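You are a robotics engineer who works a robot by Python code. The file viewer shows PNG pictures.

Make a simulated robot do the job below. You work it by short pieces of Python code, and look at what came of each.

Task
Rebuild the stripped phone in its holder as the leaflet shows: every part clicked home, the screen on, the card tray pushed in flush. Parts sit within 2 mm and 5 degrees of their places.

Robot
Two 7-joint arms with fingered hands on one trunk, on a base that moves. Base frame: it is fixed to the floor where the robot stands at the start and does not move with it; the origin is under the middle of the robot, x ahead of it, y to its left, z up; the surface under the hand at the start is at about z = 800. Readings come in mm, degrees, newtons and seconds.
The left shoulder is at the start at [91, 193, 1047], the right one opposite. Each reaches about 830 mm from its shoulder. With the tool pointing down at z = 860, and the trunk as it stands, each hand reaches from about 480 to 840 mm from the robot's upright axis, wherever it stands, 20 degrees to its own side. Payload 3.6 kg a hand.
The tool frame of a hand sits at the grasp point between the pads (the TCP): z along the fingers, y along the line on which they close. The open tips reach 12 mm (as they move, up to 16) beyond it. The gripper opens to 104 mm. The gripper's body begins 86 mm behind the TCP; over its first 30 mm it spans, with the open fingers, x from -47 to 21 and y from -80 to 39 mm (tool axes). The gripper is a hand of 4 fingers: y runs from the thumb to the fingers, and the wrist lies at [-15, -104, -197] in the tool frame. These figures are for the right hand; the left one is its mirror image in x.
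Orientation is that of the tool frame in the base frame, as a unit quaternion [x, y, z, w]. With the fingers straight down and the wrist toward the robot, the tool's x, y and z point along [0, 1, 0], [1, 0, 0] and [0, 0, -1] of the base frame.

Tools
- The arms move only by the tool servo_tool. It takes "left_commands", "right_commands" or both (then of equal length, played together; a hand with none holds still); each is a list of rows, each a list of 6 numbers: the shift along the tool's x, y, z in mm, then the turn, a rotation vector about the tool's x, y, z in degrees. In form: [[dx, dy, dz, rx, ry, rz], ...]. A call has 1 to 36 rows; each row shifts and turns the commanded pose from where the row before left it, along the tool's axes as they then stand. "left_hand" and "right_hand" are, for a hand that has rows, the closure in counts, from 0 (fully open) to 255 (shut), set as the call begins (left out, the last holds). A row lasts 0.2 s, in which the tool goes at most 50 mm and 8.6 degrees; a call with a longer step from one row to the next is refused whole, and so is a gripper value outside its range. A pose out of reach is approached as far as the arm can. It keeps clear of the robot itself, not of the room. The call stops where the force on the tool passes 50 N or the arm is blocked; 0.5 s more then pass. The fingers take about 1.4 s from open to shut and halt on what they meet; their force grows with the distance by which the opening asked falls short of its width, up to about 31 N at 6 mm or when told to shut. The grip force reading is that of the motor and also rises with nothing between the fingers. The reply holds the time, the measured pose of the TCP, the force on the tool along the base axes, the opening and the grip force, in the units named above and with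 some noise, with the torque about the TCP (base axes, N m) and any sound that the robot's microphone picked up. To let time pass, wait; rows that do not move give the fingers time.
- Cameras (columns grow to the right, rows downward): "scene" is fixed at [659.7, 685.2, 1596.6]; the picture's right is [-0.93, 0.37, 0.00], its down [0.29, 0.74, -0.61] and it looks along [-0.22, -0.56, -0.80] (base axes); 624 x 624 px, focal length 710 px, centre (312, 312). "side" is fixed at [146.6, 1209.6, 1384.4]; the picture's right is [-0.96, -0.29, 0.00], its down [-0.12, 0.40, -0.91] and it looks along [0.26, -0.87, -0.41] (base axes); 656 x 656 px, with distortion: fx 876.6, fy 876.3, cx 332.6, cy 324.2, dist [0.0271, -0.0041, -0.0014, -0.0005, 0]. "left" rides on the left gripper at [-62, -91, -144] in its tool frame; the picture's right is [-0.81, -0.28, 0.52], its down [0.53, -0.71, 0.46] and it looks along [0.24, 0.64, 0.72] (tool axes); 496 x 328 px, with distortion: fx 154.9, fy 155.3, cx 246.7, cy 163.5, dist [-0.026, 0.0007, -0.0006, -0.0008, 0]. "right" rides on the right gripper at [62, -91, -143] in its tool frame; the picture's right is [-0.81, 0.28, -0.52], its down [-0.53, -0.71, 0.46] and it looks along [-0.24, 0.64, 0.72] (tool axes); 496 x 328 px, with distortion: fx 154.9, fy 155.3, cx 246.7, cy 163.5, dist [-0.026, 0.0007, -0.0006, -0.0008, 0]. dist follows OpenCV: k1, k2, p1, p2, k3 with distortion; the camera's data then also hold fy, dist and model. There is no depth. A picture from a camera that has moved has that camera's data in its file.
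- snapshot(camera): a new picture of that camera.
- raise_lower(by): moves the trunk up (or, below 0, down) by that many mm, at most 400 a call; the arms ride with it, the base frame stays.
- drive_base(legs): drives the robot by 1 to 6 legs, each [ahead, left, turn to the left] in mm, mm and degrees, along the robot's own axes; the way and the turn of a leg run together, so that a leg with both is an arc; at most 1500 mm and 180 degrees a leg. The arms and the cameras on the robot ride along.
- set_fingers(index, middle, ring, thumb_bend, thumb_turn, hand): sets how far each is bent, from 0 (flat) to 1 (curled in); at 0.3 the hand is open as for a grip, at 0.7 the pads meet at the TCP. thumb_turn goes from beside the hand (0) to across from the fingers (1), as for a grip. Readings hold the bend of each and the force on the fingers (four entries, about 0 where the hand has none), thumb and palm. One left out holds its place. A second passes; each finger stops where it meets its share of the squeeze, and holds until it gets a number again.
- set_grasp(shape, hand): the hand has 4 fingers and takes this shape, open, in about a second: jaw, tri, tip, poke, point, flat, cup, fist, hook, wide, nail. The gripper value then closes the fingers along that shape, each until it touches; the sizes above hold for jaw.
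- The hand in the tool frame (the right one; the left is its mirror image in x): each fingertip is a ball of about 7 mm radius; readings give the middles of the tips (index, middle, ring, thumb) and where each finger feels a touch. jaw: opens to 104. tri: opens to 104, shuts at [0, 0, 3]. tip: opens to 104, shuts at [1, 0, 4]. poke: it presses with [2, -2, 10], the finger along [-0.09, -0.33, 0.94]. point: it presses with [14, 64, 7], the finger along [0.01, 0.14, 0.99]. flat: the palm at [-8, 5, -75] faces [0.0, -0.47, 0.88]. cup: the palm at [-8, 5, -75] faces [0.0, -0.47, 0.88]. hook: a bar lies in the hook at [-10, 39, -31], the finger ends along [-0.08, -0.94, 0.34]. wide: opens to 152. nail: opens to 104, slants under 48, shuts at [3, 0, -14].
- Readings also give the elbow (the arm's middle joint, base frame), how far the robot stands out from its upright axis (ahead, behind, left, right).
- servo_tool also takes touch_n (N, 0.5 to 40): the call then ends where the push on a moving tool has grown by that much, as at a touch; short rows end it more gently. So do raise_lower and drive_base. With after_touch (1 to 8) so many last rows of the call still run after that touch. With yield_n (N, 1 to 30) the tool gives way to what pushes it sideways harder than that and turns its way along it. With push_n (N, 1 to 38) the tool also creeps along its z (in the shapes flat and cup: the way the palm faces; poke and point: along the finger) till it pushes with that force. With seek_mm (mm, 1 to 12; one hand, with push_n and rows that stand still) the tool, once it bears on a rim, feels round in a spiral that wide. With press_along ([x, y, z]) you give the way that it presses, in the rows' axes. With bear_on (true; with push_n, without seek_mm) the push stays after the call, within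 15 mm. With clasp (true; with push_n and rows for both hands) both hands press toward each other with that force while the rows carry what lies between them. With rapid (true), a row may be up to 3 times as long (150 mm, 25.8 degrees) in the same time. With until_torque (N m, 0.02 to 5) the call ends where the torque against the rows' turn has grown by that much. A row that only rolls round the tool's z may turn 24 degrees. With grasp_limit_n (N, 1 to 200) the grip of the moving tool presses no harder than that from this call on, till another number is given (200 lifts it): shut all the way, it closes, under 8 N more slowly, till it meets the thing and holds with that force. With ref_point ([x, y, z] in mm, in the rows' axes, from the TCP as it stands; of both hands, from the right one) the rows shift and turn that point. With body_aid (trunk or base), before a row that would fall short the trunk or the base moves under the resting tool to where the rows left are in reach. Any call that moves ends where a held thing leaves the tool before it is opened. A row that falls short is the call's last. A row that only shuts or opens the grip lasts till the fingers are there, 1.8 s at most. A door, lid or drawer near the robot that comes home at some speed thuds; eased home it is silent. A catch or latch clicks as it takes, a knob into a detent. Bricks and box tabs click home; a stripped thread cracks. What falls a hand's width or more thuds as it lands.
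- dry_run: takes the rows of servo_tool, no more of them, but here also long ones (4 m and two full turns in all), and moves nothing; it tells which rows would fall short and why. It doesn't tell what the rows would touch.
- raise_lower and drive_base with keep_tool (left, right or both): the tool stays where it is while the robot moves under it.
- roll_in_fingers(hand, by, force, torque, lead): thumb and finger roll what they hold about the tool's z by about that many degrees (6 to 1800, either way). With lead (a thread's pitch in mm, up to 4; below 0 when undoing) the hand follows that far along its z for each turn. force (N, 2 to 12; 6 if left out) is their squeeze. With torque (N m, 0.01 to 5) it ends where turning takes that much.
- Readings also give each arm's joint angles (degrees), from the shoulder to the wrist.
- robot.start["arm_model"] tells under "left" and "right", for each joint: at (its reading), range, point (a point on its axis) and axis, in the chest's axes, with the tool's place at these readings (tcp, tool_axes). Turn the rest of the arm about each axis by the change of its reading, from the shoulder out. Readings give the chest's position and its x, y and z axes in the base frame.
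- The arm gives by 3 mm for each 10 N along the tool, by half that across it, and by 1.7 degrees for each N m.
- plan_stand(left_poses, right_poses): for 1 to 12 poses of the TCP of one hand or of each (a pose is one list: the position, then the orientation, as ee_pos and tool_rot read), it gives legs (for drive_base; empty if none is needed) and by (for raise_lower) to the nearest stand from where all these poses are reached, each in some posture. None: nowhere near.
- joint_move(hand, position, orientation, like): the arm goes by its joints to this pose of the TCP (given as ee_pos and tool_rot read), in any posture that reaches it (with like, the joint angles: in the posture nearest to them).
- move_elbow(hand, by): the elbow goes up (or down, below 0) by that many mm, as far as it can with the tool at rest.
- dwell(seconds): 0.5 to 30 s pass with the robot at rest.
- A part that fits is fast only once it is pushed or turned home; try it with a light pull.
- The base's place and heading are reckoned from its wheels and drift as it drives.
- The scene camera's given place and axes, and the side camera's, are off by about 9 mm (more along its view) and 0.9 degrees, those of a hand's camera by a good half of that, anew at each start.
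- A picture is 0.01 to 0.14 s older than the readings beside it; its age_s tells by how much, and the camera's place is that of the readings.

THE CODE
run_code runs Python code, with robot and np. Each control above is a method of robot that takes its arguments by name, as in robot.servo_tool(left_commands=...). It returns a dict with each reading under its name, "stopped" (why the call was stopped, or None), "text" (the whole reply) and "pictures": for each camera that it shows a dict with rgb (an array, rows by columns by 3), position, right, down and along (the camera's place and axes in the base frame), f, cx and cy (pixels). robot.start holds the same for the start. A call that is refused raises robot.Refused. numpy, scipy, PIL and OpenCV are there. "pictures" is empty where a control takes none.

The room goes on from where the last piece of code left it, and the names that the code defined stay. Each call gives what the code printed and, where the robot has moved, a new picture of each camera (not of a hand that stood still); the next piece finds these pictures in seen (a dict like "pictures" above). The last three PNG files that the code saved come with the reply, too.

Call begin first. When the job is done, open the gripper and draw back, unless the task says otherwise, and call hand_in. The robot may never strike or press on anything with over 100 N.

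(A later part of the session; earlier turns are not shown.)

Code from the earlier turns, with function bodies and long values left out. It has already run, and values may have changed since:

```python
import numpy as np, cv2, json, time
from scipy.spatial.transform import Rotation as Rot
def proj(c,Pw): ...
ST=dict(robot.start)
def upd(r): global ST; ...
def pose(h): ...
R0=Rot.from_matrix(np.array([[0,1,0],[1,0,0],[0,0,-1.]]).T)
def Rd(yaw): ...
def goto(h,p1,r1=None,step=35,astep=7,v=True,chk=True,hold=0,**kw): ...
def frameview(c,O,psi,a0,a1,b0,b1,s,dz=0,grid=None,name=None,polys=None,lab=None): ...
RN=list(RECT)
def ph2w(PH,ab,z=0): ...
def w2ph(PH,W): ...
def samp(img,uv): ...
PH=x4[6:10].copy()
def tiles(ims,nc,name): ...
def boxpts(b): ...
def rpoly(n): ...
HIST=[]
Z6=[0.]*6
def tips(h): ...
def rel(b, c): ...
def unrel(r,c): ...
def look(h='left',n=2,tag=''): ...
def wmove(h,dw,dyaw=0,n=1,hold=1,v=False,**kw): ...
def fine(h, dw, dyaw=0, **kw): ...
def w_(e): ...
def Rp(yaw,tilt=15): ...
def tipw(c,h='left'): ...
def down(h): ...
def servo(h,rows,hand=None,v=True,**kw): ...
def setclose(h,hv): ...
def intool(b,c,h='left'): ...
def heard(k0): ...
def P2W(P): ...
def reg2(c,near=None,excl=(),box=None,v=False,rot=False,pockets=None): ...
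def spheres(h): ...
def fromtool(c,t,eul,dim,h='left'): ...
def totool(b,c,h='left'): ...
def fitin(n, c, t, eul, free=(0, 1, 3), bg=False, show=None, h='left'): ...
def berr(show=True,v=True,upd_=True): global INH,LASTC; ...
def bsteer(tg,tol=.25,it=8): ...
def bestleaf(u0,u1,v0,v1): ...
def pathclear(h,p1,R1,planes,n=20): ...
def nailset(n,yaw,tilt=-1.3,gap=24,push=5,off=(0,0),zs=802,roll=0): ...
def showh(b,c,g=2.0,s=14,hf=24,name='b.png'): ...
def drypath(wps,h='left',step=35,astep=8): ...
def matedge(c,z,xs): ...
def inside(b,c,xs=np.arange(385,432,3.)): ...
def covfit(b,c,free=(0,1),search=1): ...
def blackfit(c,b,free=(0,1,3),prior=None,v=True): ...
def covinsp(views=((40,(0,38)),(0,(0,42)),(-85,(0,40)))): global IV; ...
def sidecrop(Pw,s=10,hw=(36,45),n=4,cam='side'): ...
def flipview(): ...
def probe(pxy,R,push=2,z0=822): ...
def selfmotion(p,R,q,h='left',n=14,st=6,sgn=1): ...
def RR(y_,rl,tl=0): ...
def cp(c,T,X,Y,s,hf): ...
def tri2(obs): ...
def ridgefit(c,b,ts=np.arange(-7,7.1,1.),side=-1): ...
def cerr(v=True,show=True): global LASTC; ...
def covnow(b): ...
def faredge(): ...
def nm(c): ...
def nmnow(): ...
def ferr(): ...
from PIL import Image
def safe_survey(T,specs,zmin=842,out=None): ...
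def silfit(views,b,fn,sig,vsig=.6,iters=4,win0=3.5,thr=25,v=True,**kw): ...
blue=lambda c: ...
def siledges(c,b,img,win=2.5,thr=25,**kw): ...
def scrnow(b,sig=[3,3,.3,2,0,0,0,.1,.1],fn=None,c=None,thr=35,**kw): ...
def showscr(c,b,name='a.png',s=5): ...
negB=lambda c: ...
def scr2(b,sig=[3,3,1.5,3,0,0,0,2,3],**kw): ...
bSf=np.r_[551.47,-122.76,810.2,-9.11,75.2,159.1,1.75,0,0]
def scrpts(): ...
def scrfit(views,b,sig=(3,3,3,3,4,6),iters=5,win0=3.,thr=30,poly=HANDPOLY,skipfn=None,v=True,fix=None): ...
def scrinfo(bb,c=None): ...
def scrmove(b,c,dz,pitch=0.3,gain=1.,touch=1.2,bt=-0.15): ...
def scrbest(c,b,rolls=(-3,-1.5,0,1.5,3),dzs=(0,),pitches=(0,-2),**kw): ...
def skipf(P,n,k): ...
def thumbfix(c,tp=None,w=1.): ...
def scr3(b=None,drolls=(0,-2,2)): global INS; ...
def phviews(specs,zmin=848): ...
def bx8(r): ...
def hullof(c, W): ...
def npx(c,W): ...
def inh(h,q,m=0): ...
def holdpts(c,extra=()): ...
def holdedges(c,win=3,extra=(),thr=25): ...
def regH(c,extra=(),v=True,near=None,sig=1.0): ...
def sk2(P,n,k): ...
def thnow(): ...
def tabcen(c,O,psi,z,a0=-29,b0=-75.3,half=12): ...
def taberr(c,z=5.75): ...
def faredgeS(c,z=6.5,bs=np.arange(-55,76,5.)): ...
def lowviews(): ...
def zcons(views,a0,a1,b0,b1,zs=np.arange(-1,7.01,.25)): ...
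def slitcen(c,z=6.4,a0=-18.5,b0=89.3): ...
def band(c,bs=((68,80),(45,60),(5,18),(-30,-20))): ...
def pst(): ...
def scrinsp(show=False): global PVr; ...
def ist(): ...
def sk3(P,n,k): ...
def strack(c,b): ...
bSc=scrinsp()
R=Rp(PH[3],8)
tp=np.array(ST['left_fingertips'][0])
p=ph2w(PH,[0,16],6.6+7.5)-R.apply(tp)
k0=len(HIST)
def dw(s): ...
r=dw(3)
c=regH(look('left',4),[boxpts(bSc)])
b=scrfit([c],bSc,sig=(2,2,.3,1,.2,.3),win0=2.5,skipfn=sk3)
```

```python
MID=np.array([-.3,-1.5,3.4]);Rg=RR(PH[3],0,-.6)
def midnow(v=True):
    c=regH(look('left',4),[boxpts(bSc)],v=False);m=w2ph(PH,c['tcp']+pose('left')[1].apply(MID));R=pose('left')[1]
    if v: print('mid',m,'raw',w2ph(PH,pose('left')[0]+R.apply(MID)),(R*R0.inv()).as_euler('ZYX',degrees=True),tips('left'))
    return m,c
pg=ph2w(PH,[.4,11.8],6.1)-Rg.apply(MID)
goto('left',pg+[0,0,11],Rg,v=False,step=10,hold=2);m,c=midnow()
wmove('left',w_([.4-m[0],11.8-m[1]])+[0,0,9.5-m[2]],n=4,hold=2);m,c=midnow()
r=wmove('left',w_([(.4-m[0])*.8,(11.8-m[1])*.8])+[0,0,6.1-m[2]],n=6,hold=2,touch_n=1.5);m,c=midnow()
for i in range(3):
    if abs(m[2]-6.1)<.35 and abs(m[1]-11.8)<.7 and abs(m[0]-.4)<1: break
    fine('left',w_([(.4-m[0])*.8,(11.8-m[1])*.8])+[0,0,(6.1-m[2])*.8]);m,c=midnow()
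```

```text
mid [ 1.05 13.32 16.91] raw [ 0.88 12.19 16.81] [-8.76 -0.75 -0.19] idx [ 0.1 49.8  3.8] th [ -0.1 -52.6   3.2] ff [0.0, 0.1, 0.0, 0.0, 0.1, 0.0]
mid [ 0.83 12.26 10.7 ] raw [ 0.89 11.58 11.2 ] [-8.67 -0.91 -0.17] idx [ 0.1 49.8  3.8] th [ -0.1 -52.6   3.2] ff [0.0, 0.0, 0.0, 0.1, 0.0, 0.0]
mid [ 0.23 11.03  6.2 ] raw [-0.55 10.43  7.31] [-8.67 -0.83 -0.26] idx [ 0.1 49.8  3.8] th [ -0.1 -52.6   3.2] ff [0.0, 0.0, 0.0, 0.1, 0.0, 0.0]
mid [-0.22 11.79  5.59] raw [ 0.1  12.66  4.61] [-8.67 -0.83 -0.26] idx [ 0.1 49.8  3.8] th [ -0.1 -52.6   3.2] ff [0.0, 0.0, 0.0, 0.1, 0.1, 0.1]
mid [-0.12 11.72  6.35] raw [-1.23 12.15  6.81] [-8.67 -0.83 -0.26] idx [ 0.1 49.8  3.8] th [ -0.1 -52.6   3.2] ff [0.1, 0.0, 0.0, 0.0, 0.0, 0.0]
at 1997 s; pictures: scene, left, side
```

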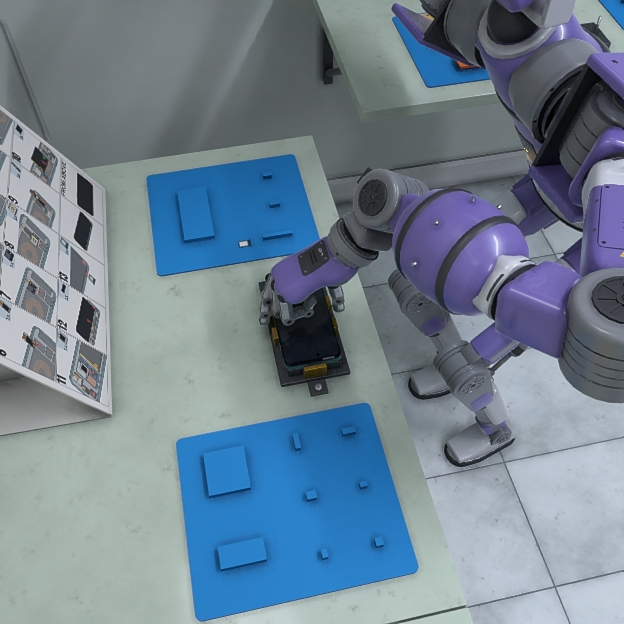

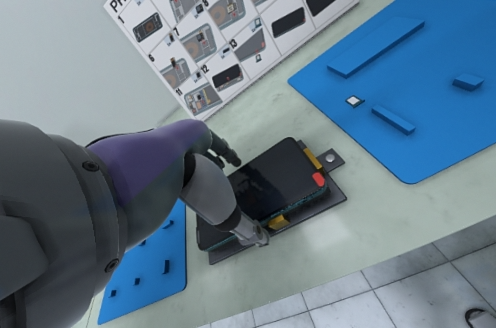

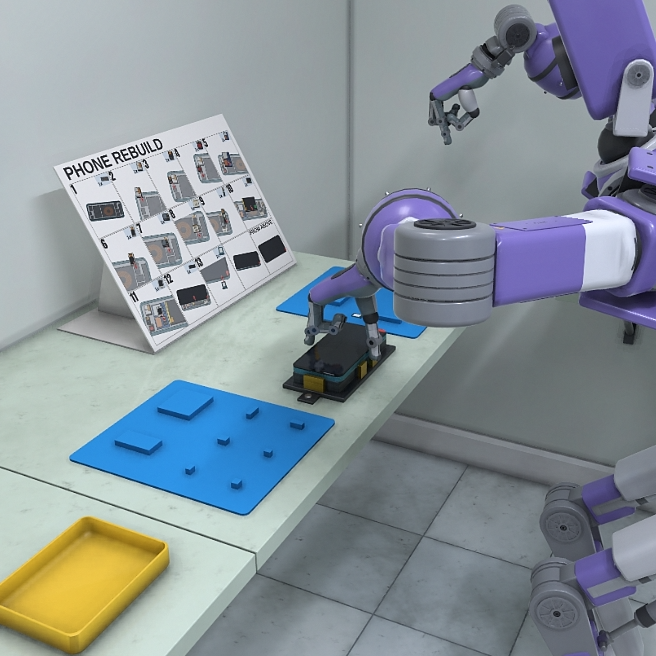

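```python
k0=len(HIST)
r=servo('left',[Z6]*8,hand=255,grasp_limit_n=4);print(tips('left'))
def sheld(b0,sig=(2,2,1.5,2,2,2),fixz=None):
    c=regH(look('left',4),[boxpts(b0)],v=False);b=scrfit([c],b0,sig=sig,win0=3,skipfn=sk3,fix=None if fixz is None else thumbfix(c,fixz));scrinfo(b,c);print('  ',tips('left'),ST.get('left_touch'));return b,c
b,c=sheld(bSc,sig=(2,2,.5,1,.5,.5));INS=rel(b,c)
r=wmove('left',np.array([0,0,2.5]),n=5,hold=2,v=True);b1=b.copy();b1[2]+=2;b,c=sheld(b1)
r=wmove('left',np.array([0,0,3.5]),n=5,hold=2,v=True);b1=b.copy();b1[2]+=3.5;b,c=sheld(b1);showscr(c,b);print(heard(k0))
```

```text
t=1999.5 pos=[469.4, 140.5, 835.6] F=[-1.2, -0.1, 0.1] w=69.5 gf=3.5 meanF=[-0.45, -0.24, 0.08] | left_touch: [[-0.2, 36.4, 4.3], None, None, [-0.4, -38.3, 4.4]]
idx [ 0.  41.5  4.2] th [ -0.3 -43.9   2.8] ff [3.5, 0.0, 0.0, 0.0, 4.0, 0.0]
scrfit n 74 med px 0.09 out 6
centre [ 0.53 11.93  4.82] ypr 0.11 [-0.08 -0.29] ('in tool', array([-0.2 , -0.81,  4.82])) 
  corners NR,FR,NL,FL [[0.7, -0.1, 1.2], [0.7, -0.0, 1.3], [0.4, -0.1, 0.4], [0.4, -0.0, 0.5]]
   idx [ 0.  41.5  4.2] th [ -0.3 -43.9   2.8] ff [3.5, 0.0, 0.0, 0.0, 4.0, 0.0] [[-0.2, 36.4, 4.3], None, None, [-0.4, -38.3, 4.4]]
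t=2001.0 pos=[469.2, 140.1, 837.2] F=[-0.8, -0.3, -0.4] w=69.0 gf=4.2 meanF=[-1.23, -0.09, -0.11] | left_touch: [[-0.3, 37.7, 4.1], None, None, [0.3, -39.2, 4.7]]
scrfit n 69 med px 0.09 out 2
centre [ 0.58 12.43  6.28] ypr 0.28 [-0.43 -1.31] ('in tool', array([-0.38, -1.18,  4.87])) 
  corners NR,FR,NL,FL [[1.0, 0.3, 3.8], [1.0, 0.6, 4.4], [0.2, 0.2, 0.2], [0.2, 0.6, 0.8]]
   idx [ 0.  41.5  4.2] th [ -0.3 -43.9   2.8] ff [2.7, 0.0, 0.1, 0.0, 3.6, 0.1] [[-0.3, 37.7, 4.1], None, None, [0.3, -39.2, 4.7]]
t=2002.5 pos=[470.4, 139.6, 841.3] F=[-0.2, 0.1, 0.2] w=68.5 gf=3.8 meanF=[0.22, -0.24, -0.34] | left_touch: [[0.4, 36.2, 3.8], None, None, [-0.3, -37.9, 3.5]]
scrfit n 63 med px 0.11 out 5
centre [ 0.85 12.68  9.18] ypr 0.52 [-0.68 -1.13] ('in tool', array([-0.09, -1.17,  5.11])) 
  corners NR,FR,NL,FL [[1.6, 0.4, 6.3], [1.5, 1.0, 7.2], [0.1, 0.3, 3.2], [0.1, 1.0, 4.1]]
   idx [ 0.  41.5  4.2] th [ -0.3 -43.9   2.8] ff [3.3, 0.1, 0.0, 0.0, 3.4, 0.0] [[0.4, 36.2, 3.8], None, None, [-0.3, -37.9, 3.5]]
[]
at 2003 s; pictures: scene, left, side, a.png
```

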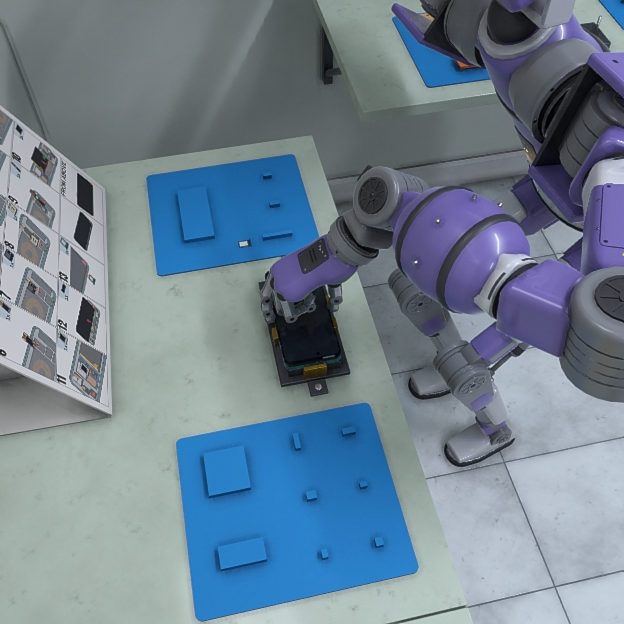

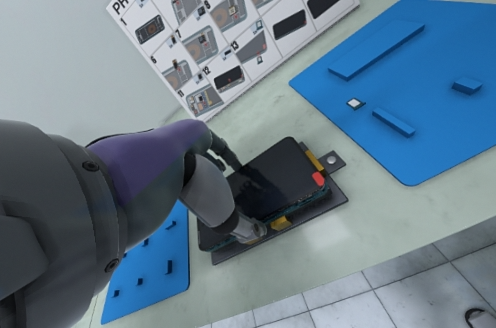

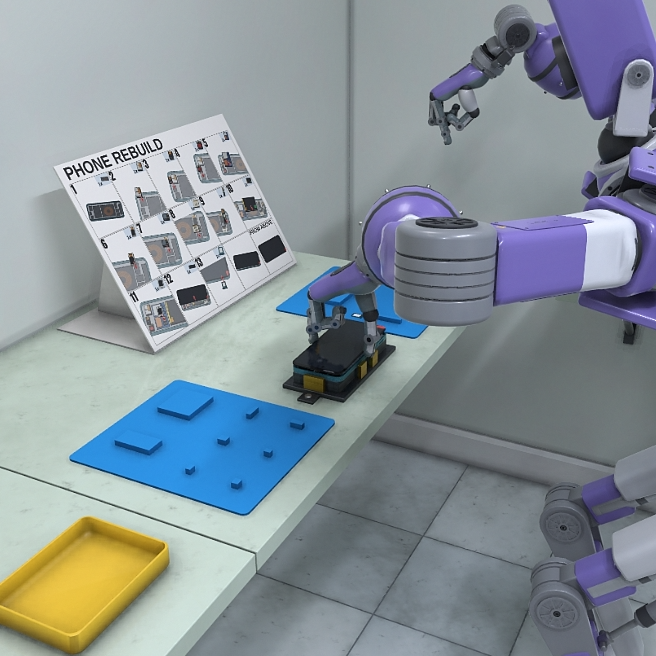

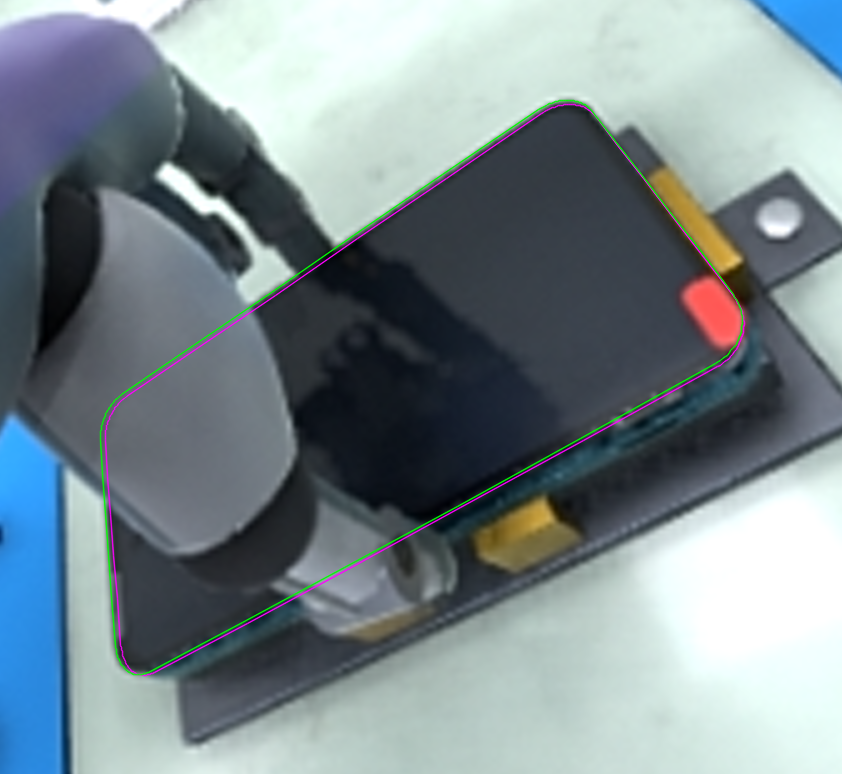

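```python
INS=rel(b,c)
for i in range(2):
    dw(3);b,c=sheld(b)
r=wmove('left',np.array([0,0,6.]),n=5,hold=2);b1=b.copy();b1[2]+=6;b,c=sheld(b1)
```

```text
scrfit n 67 med px 0.12 out 3
centre [ 0.52 12.67  9.11] ypr 0.62 [-0.79 -1.86] ('in tool', array([-0.07, -1.42,  5.13])) 
  corners NR,FR,NL,FL [[1.3, 0.3, 7.2], [1.3, 1.1, 8.2], [-0.3, 0.2, 2.0], [-0.3, 1.0, 3.0]]
   idx [ 0.  41.5  4.2] th [ -0.3 -43.9   2.8] ff [3.3, 0.0, 0.0, 0.1, 3.3, 0.0] [[0.0, 36.1, 3.7], None, None, [-0.6, -38.5, 3.1]]
scrfit n 69 med px 0.13 out 5
centre [ 0.5  12.69  9.04] ypr 0.6 [-0.86 -1.89] ('in tool', array([-0.09, -1.44,  5.16])) 
  corners NR,FR,NL,FL [[1.3, 0.3, 7.1], [1.3, 1.1, 8.2], [-0.3, 0.2, 1.8], [-0.3, 1.0, 3.0]]
   idx [ 0.  41.5  4.2] th [ -0.3 -43.9   2.8] ff [3.3, 0.1, 0.1, 0.1, 3.3, 0.0] [[0.7, 36.2, 4.0], None, None, [0.7, -38.1, 3.3]]
scrfit n 76 med px 0.11 out 5
centre [ 1.9  12.4  15.69] ypr 0.1 [-0.24 -1.65] ('in tool', array([-0.08, -0.91,  4.8 ])) 
  corners NR,FR,NL,FL [[2.0, 0.4, 13.8], [2.0, 0.5, 14.1], [1.8, 0.3, 9.2], [1.8, 0.4, 9.6]]
   idx [ 0.  41.5  4.2] th [ -0.3 -43.9   2.8] ff [3.4, 0.1, 0.0, 0.0, 3.4, 0.0] [[0.4, 37.0, 4.5], None, None, [0.0, -38.6, 3.3]]
at 2010 s; pictures: scene, left, side
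```

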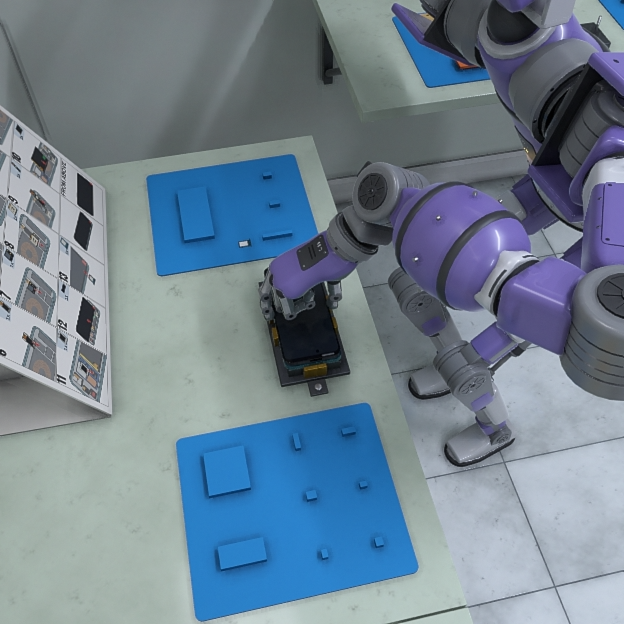

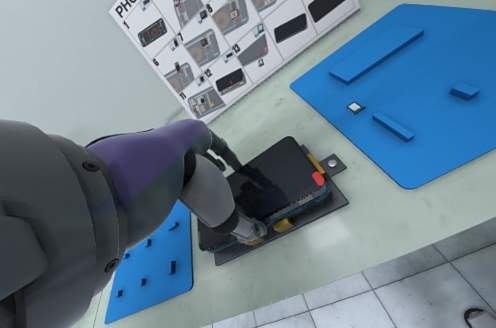

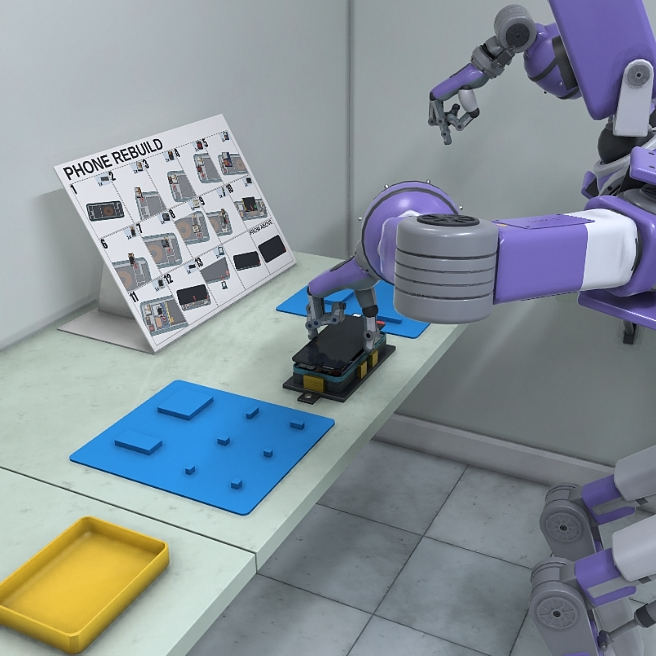

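```python
def smooth(p1,R1=None,n=30,hold=2,**kw):
    p,R=pose('left');R1=R if R1 is None else R1;dr=(R.inv()*R1).as_rotvec();rows=[];pp,Rr=p,R
    for i in range(1,n+1):
        s=(1-np.cos(np.pi*i/n))/2;pn=p+(np.array(p1)-p)*s;Rn=R*Rot.from_rotvec(dr*s)
        rows.append([*map(float,Rr.inv().apply(pn-pp)),*map(float,np.degrees((Rr.inv()*Rn).as_rotvec()))]);pp,Rr=pn,Rn
    rows+=[Z6]*hold;o=robot.dry_run(left_commands=rows)
    if not o['text'].startswith('every'): print(o['text'][:200]);raise RuntimeError('reach')
    return servo('left',rows,**kw)
INS=rel(b,c);p,R=pose('left')
smooth(p+[0,0,12],n=6,hold=0,v=False)
pe=np.r_[bSf[:2],p[2]+12]+R.apply([0,1.2,0])*[1,1,0]
smooth(pe,n=32);print(tips('left'))
c=look('left',4);b=scrfit([c],unrel(INS,c),sig=(2,2,1.5,2,2,3),win0=4,skipfn=sk3);print(b,intool(b,c));showscr(c,b)
```

```text
t=2018.4 pos=[552.3, -123.1, 859.1] F=[0.7, 0.2, -0.2] w=68.5 gf=4.1 meanF=[-0.3, -0.16, 0.08] | left_touch: [[0.2, 36.9, 4.3], None, None, [-0.5, -38.4, 3.2]]
idx [ 0.  41.5  4.2] th [ -0.3 -43.9   2.8] ff [3.4, 0.0, 0.0, 0.0, 3.4, 0.0]
scrfit n 94 med px 0.08 out 2
[ 551.9  -123.27  853.44   -8.9    75.2   159.1     1.75   -0.09   -1.92] [ 0.15 -0.99  4.9 ]
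at 2018 s; pictures: scene, left, side, a.png
```

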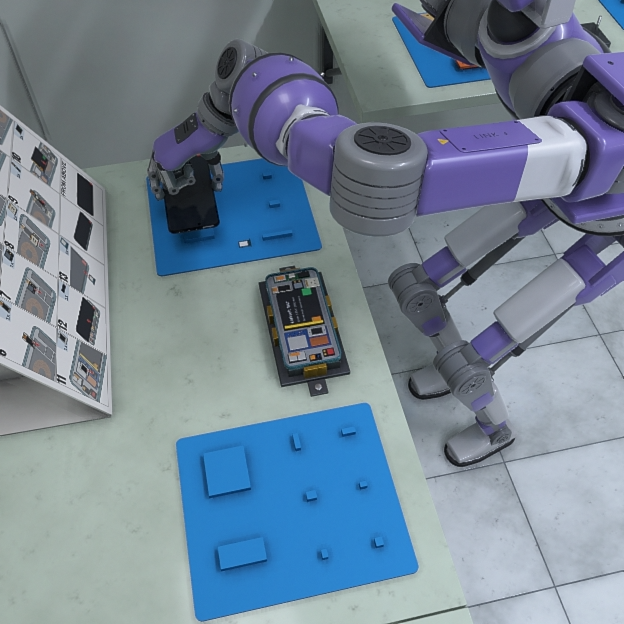

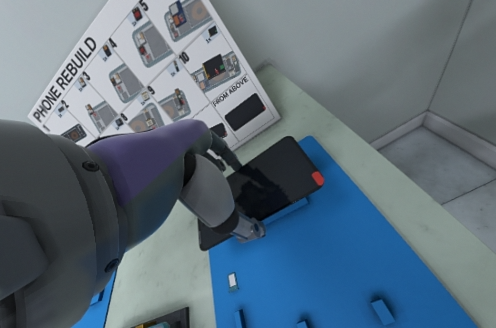

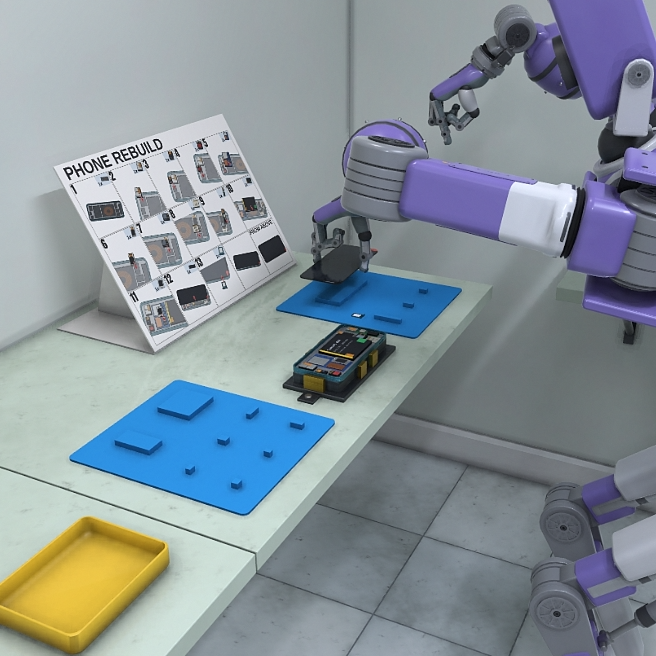

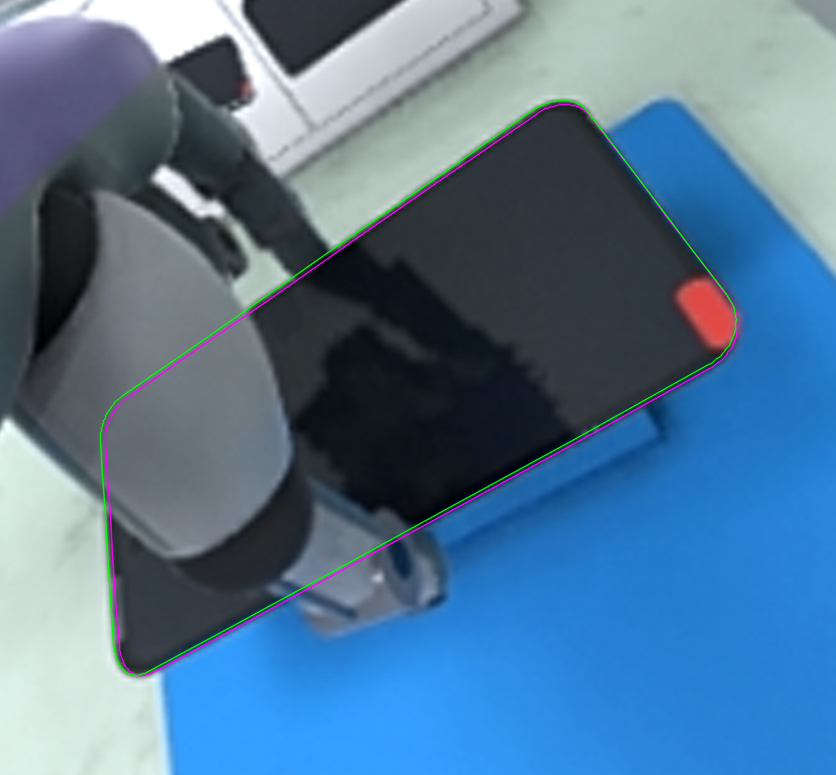

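```python
INS=rel(b,c);p,R=pose('left')
smooth(p+[-.4,.5,814.2-b[2]],n=12,v=False)
r=wmove('left',np.array([0,0,-6.]),n=15,hold=0,touch_n=0.9,v=True);print(tips('left'))
c=look('left',4);b0=unrel(INS,c);b0[8]=-.5;b=scrfit([c],b0,sig=(2,2,1.5,2,2,3),win0=4,skipfn=sk3);print(b,intool(b,c))
```

```text
t=2024.7 pos=[552.1, -123.5, 816.0] F=[-0.5, 0.6, -0.1] w=71.7 gf=4.2 STOP: stopped in row 14 (left hand): the force on the tool changed by as much as was asked; the commanded pose now l | left_touch: [[-0.4, 37.2, 4.3], None, None, [0.0, -37.8, 3.4]]
idx [ 0.  41.5  4.2] th [  0.2 -43.3   2.6] ff [3.8, 0.0, 0.1, 0.0, 3.8, 0.0]
scrfit n 93 med px 0.1 out 6
[ 551.32 -123.8   810.47   -8.86   75.2   159.1     1.75   -0.08    0.26] [-0.3  -0.83  4.86]
at 2025 s; pictures: scene, left, side
```

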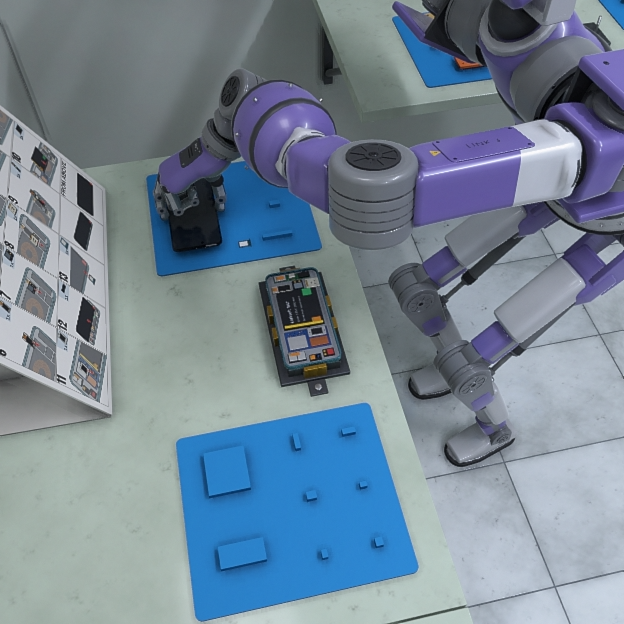

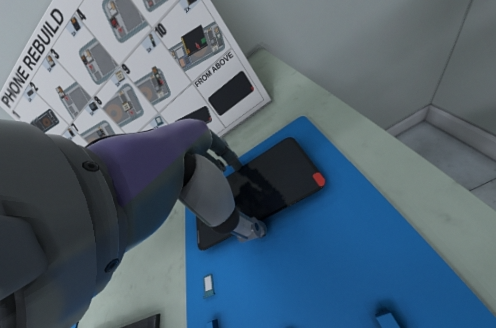

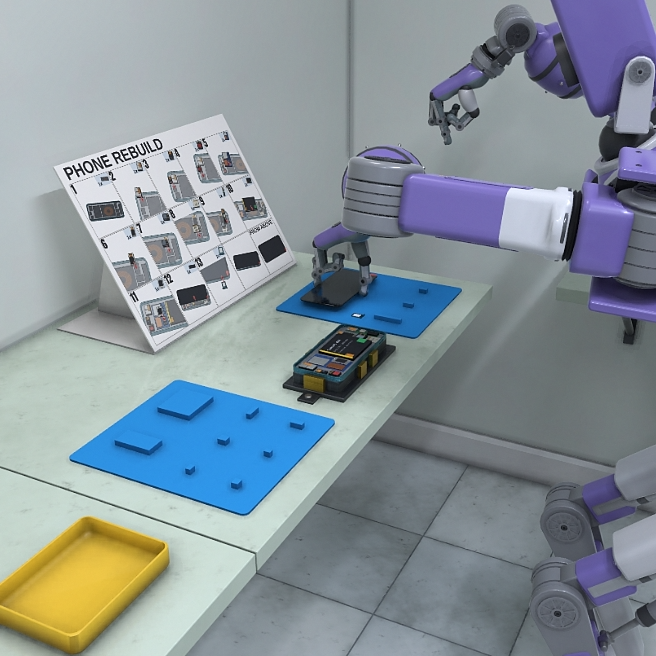

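```python
r=servo('left',[Z6]*4,hand=40);print(tips('left'))
c=look('left',4);bS2=scrfit([c],b,sig=(2,2,.3,2,.2,.2),win0=3,skipfn=sk3);print(bS2,intool(bS2,c))
wmove('left',np.array([0,0,10.]),n=3,hold=0);wmove('left',np.array([0,0,50.]),n=2,hold=0)
goto('left',ph2w(PH,[40,20],62),Rd(-30),v=False);setclose('left',230)
BV=phviews([((0,70),-85,(0,40)),((0,20),-85,(0,40)),((0,-20),-85,(0,40)),((0,30),-9,(0,42)),((0,-25),-9,(0,42)),((5,-55),-9,(0,42)),((0,40),40,(0,38)),((0,-20),40,(0,38))])
BVr=[reg2(c,rot=True,v=True) for c in BV]
for nm_,r in dict(text1=(8,24,0,24),text2=(8,24,-24,0),text3=(-8,8,-5,24),text4=(-8,8,-26,-5),green=(-26,-10,-30,-15),orange=(-24,-12,15,27),cover=(-25,-4,36,48)).items(): print(nm_,zcons(BVr,*r,zs=np.arange(1,6,.1)))
tiles([frameview(BVr[i],PH[:3],PH[3],-40,40,-70,95,5.5,dz=2.5,polys=[rpoly(n) for n in RN+['cover']]) for i in (0,1,4,7)],2,'a.png')
```

```text
t=2026.5 pos=[552.1, -123.6, 815.9] F=[0.2, 0.1, -0.5] w=85.9 gf=0.0 meanF=[-0.07, 0.02, 0.03]
idx [ 0.2 50.7  4. ] th [  0.3 -51.9   2.3] ff [0.0, 0.0, 0.0, 0.0, 0.0, 0.0]
scrfit n 97 med px 0.09 out 7
[ 551.22 -123.88  810.5    -8.69   75.2   159.1     1.75   -0.16    0.26] [-0.3  -0.93  4.77]
reg2 n 262 of 315 shift [-0.35 -0.74 -0.29] med 0.12
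reg2 n 233 of 274 shift [-0.79 -1.56  0.84] med 0.12
reg2 n 161 of 188 shift [-1.63 -1.18 -0.35] med 0.08
reg2 n 186 of 193 shift [ 0.78 -0.09  0.75] med 0.1
reg2 n 287 of 308 shift [ 0.89 -1.    0.66] med 0.11
reg2 n 268 of 315 shift [ 0.03  0.16 -0.36] med 0.1
reg2 n 171 of 178 shift [-0.29 -0.23  0.08] med 0.14
reg2 n 264 of 281 shift [-1.3   0.66  0.94] med 0.13
text1 (np.float64(3.8000000000000025), np.float32(0.9), 7)
text2 (np.float64(4.3000000000000025), np.float32(0.91), 7)
text3 (np.float64(3.8000000000000025), np.float32(0.87), 7)
text4 (np.float64(4.3000000000000025), np.float32(0.93), 6)
green (np.float64(4.400000000000003), np.float32(0.99), 6)
orange (np.float64(3.400000000000002), np.float32(0.97), 7)
cover (np.float64(2.6000000000000014), np.float32(0.95), 7)
at 2044 s; pictures: scene, left, side, a.png
```

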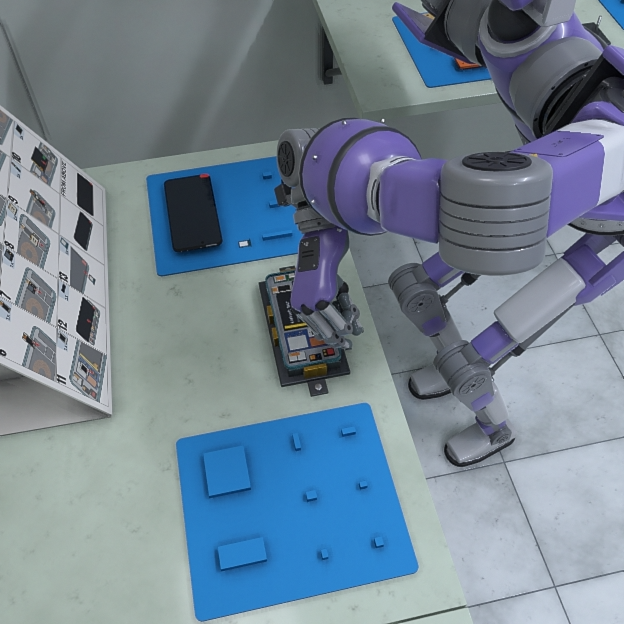

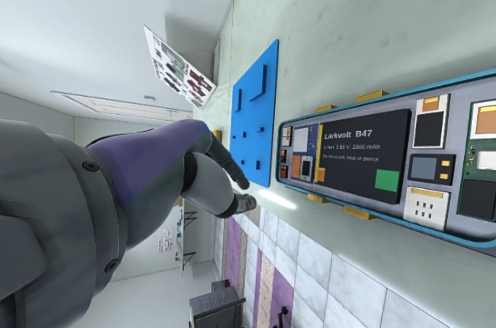

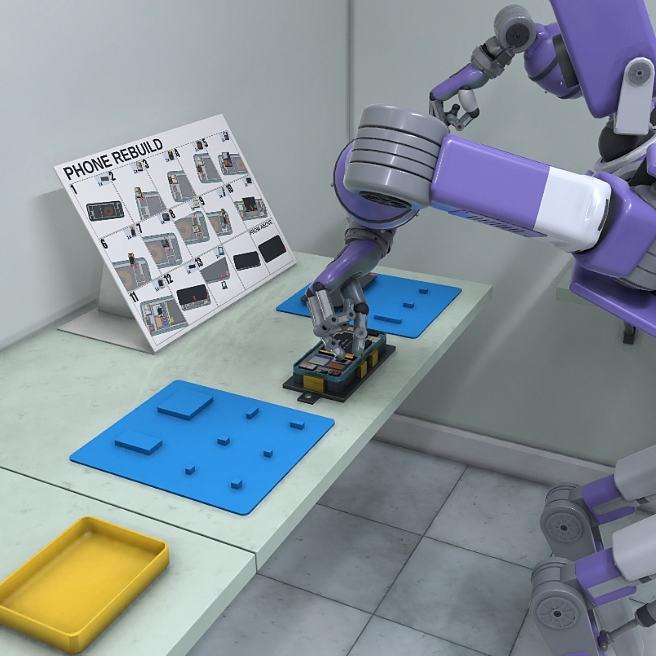

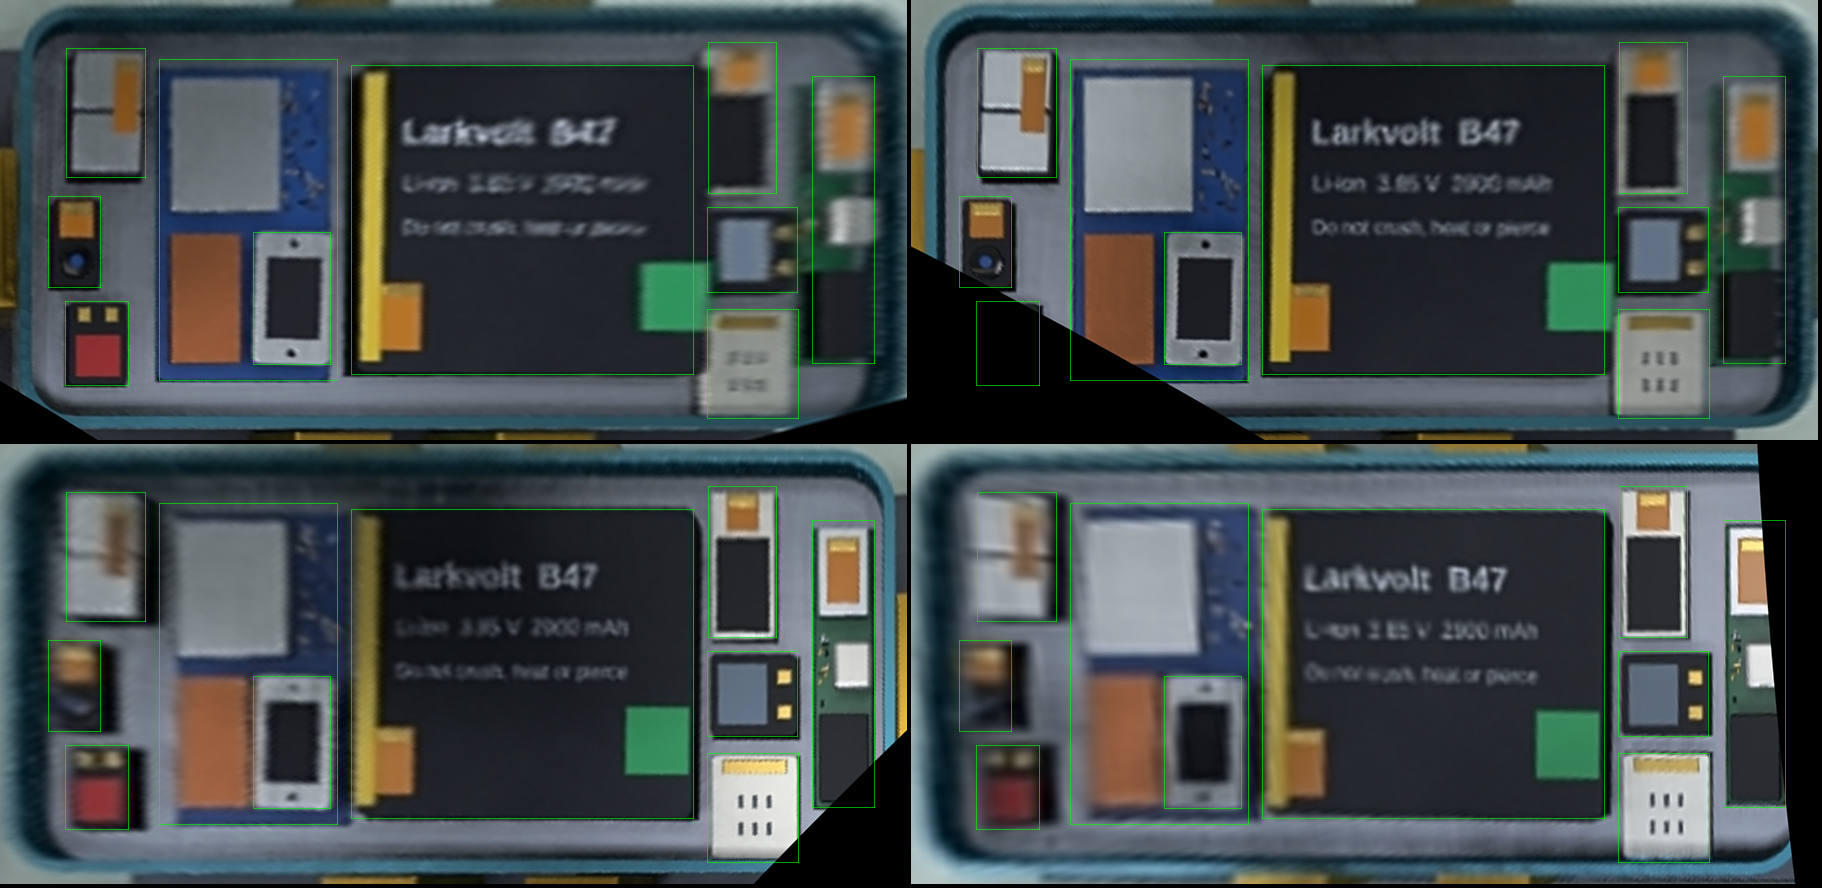

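```python
def blob(c,z,a0,b0,fn,ha=9,hb=9):
    aa,bb_=np.meshgrid(np.arange(-ha,ha,.2)+a0,np.arange(-hb,hb,.2)+b0,indexing='ij');W=P2W(np.c_[aa.ravel(),bb_.ravel(),np.full(aa.size,z)])
    v=np.nan_to_num(samp(fn(c['rgbf']),proj(c,W))).reshape(aa.shape);m=np.clip((v/np.percentile(v,92)-.35)/.3,0,1)
    return np.array([(aa*m).sum(),(bb_*m).sum()])/m.sum()
grn=lambda im:im[...,1]-(im[...,0]+im[...,2])/2
yel=lambda im:(im[...,0]+im[...,1])/2-im[...,2]
def bmarks(c): return np.r_[blob(c,4.4,-14,-25,grn),blob(c,3.3,12,27.3,yel,ha=10,hb=4)[1],blob(c,3.3,-3,27.3,yel,ha=6,hb=4)[1]].round(2)
print([bmarks(c) for c in BVr[1:5]])
goto('left',ph2w(PH,[15,-30],60),Rd(-9),v=False)
upd(robot.set_grasp(shape='poke',hand='left'));dw(.6)
R=Rp(PH[3]-90,12);tp=np.array(ST['left_fingertips'][0]);p=ph2w(PH,[10,-39.5],10.2)-R.apply(tp)
print(drypath([(p+[0,0,45],Rd(-55)),(p+[0,0,40],R),(p,R)])[1][:150])
goto('left',p+[0,0,45],Rd(-55),v=False);goto('left',p+[0,0,40],R,v=False);goto('left',p+[0,0,7],R,step=10,hold=2,v=False)
def bst():
    c=reg2(look('left',4),rot=True,near=(0,-20));t=w2ph(PH,tipw(c));print('  tip',t,'marks',bmarks(c),'F',w2ph(PH,PH[:3]+np.array(ST['left_mean force'])),ST['left_finger forces'][0],ST.get('left_touch'));return t,c
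t,c=bst()
Image.fromarray(cv2.resize(np.clip(c['rgbf'][130:328,200:420]*1.5,0,255).astype(np.uint8),None,fx=5,fy=5,interpolation=cv2.INTER_CUBIC)).save('a.png')
```

```text
code344:4: RuntimeWarning: divide by zero encountered in divide
  v=np.nan_to_num(samp(fn(c['rgbf']),proj(c,W))).reshape(aa.shape);m=np.clip((v/np.percentile(v,92)-.35)/.3,0,1)
code344:4: RuntimeWarning: invalid value encountered in divide
  v=np.nan_to_num(samp(fn(c['rgbf']),proj(c,W))).reshape(aa.shape);m=np.clip((v/np.percentile(v,92)-.35)/.3,0,1)
[array([-14.36, -25.38,  27.61,  27.83]), array([-14.39, -25.21,  27.65,  27.84]), array([  nan,   nan, 27.78, 27.96]), array([-14.35, -25.17,  27.4 ,  27.62])]
every row is in reach
left fingertips at the last pose, as now bent (base frame): [[470.0, 87.0, 835.0], [484.0, 100.0, 883.0], [500.0, 102.0, 890.0],
  tip [ 11.78 -39.33  16.58] marks [-14.22 -25.3   27.76  27.95] F [-0.47 -0.05 -0.1 ] 0.0 None
at 2054 s; pictures: scene, left, side, a.png
```

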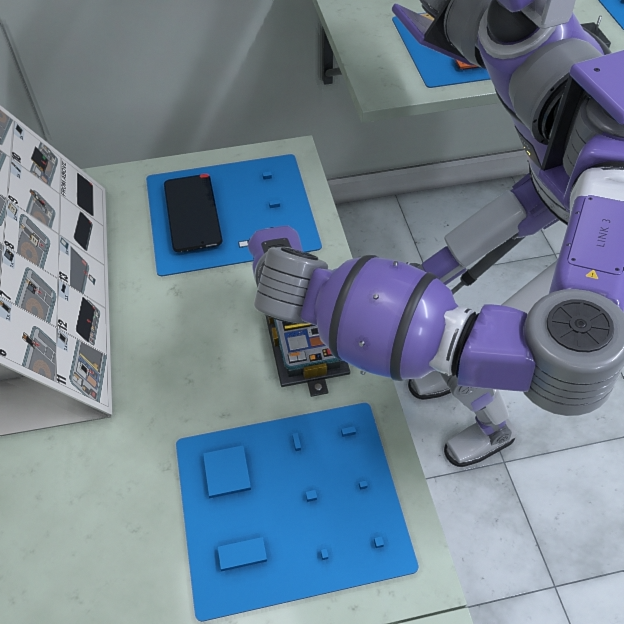

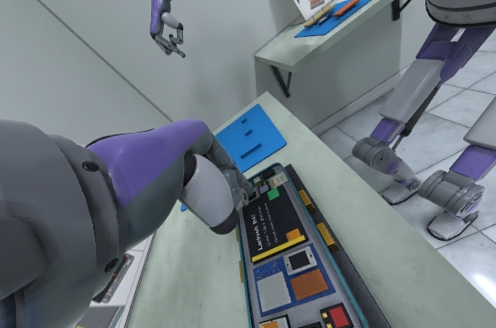

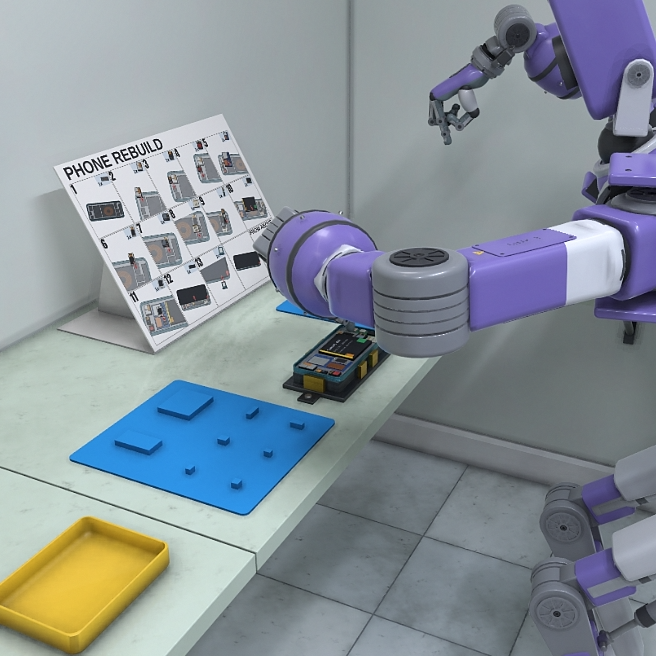

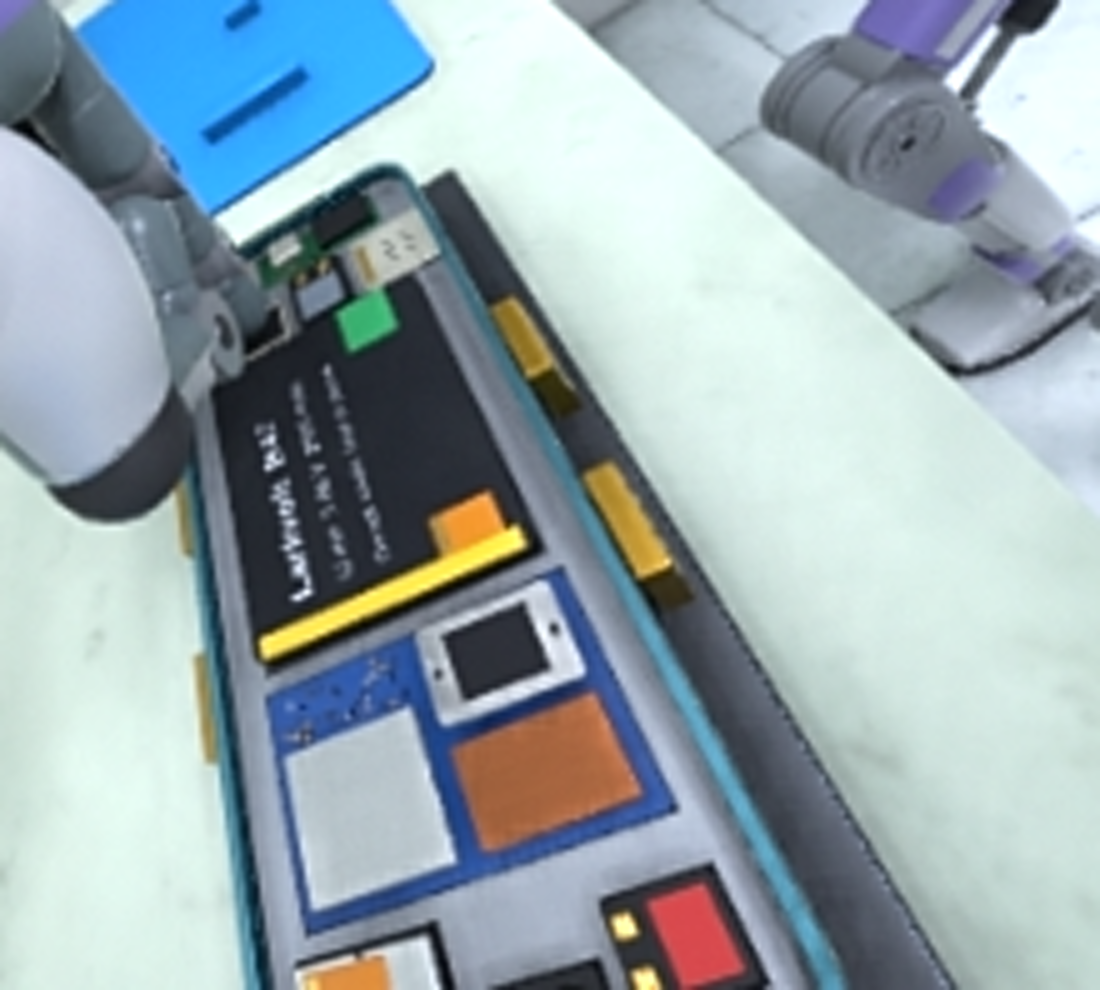

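```python
k0=len(HIST)
wmove('left',w_([13.5-t[0],-36.6-t[1]])+[0,0,12.5-t[2]],n=4,hold=2);t,c=bst()
wmove('left',w_([0,(-36.6-t[1])*.8])+[0,0,-4.],n=12,hold=0,touch_n=1.0,v=True);t,c=bst()
for i in range(3):
    r=wmove('left',w_([0,.5]),n=1,hold=3,push_n=2,press_along=down('left'));t,c=bst()
    if heard(k0): break
print(heard(k0))
```

```text
tip [ 13.18 -36.53  13.48] marks [-14.29 -25.36  27.72  27.94] F [0.25 0.12 0.25] 0.1 None
t=2057.0 pos=[475.6, 92.4, 837.5] F=[-0.9, -0.4, -0.1] w=0.0 gf=0.1 STOP: stopped in row 8 (left hand): the force on the tool changed by as much as was asked; the commanded pose now li
  tip [ 12.87 -34.34  10.34] marks [-14.07 -23.57  28.79  28.75] F [0.25 0.12 0.25] 0.1 None
  tip [ 12.21 -36.73  10.24] marks [-14.14 -23.65  28.76  28.74] F [-1.03  0.23  3.12] 2.4 [[-4.5, 2.8, 11.3], None, None, None]
  tip [ 12.1  -34.5    9.75] marks [-14.1  -23.52  28.83  28.81] F [ 0.03 -0.22  2.16] 2.7 [[-4.5, 2.6, 11.8], None, None, None]
  tip [ 12.82 -36.43   9.76] marks [-14.04 -23.54  28.83  28.79] F [-0.1   0.75  2.11] 2.5 [[-5.1, 5.2, 10.4], None, None, None]
[]
at 2061 s; pictures: scene, left, side
```

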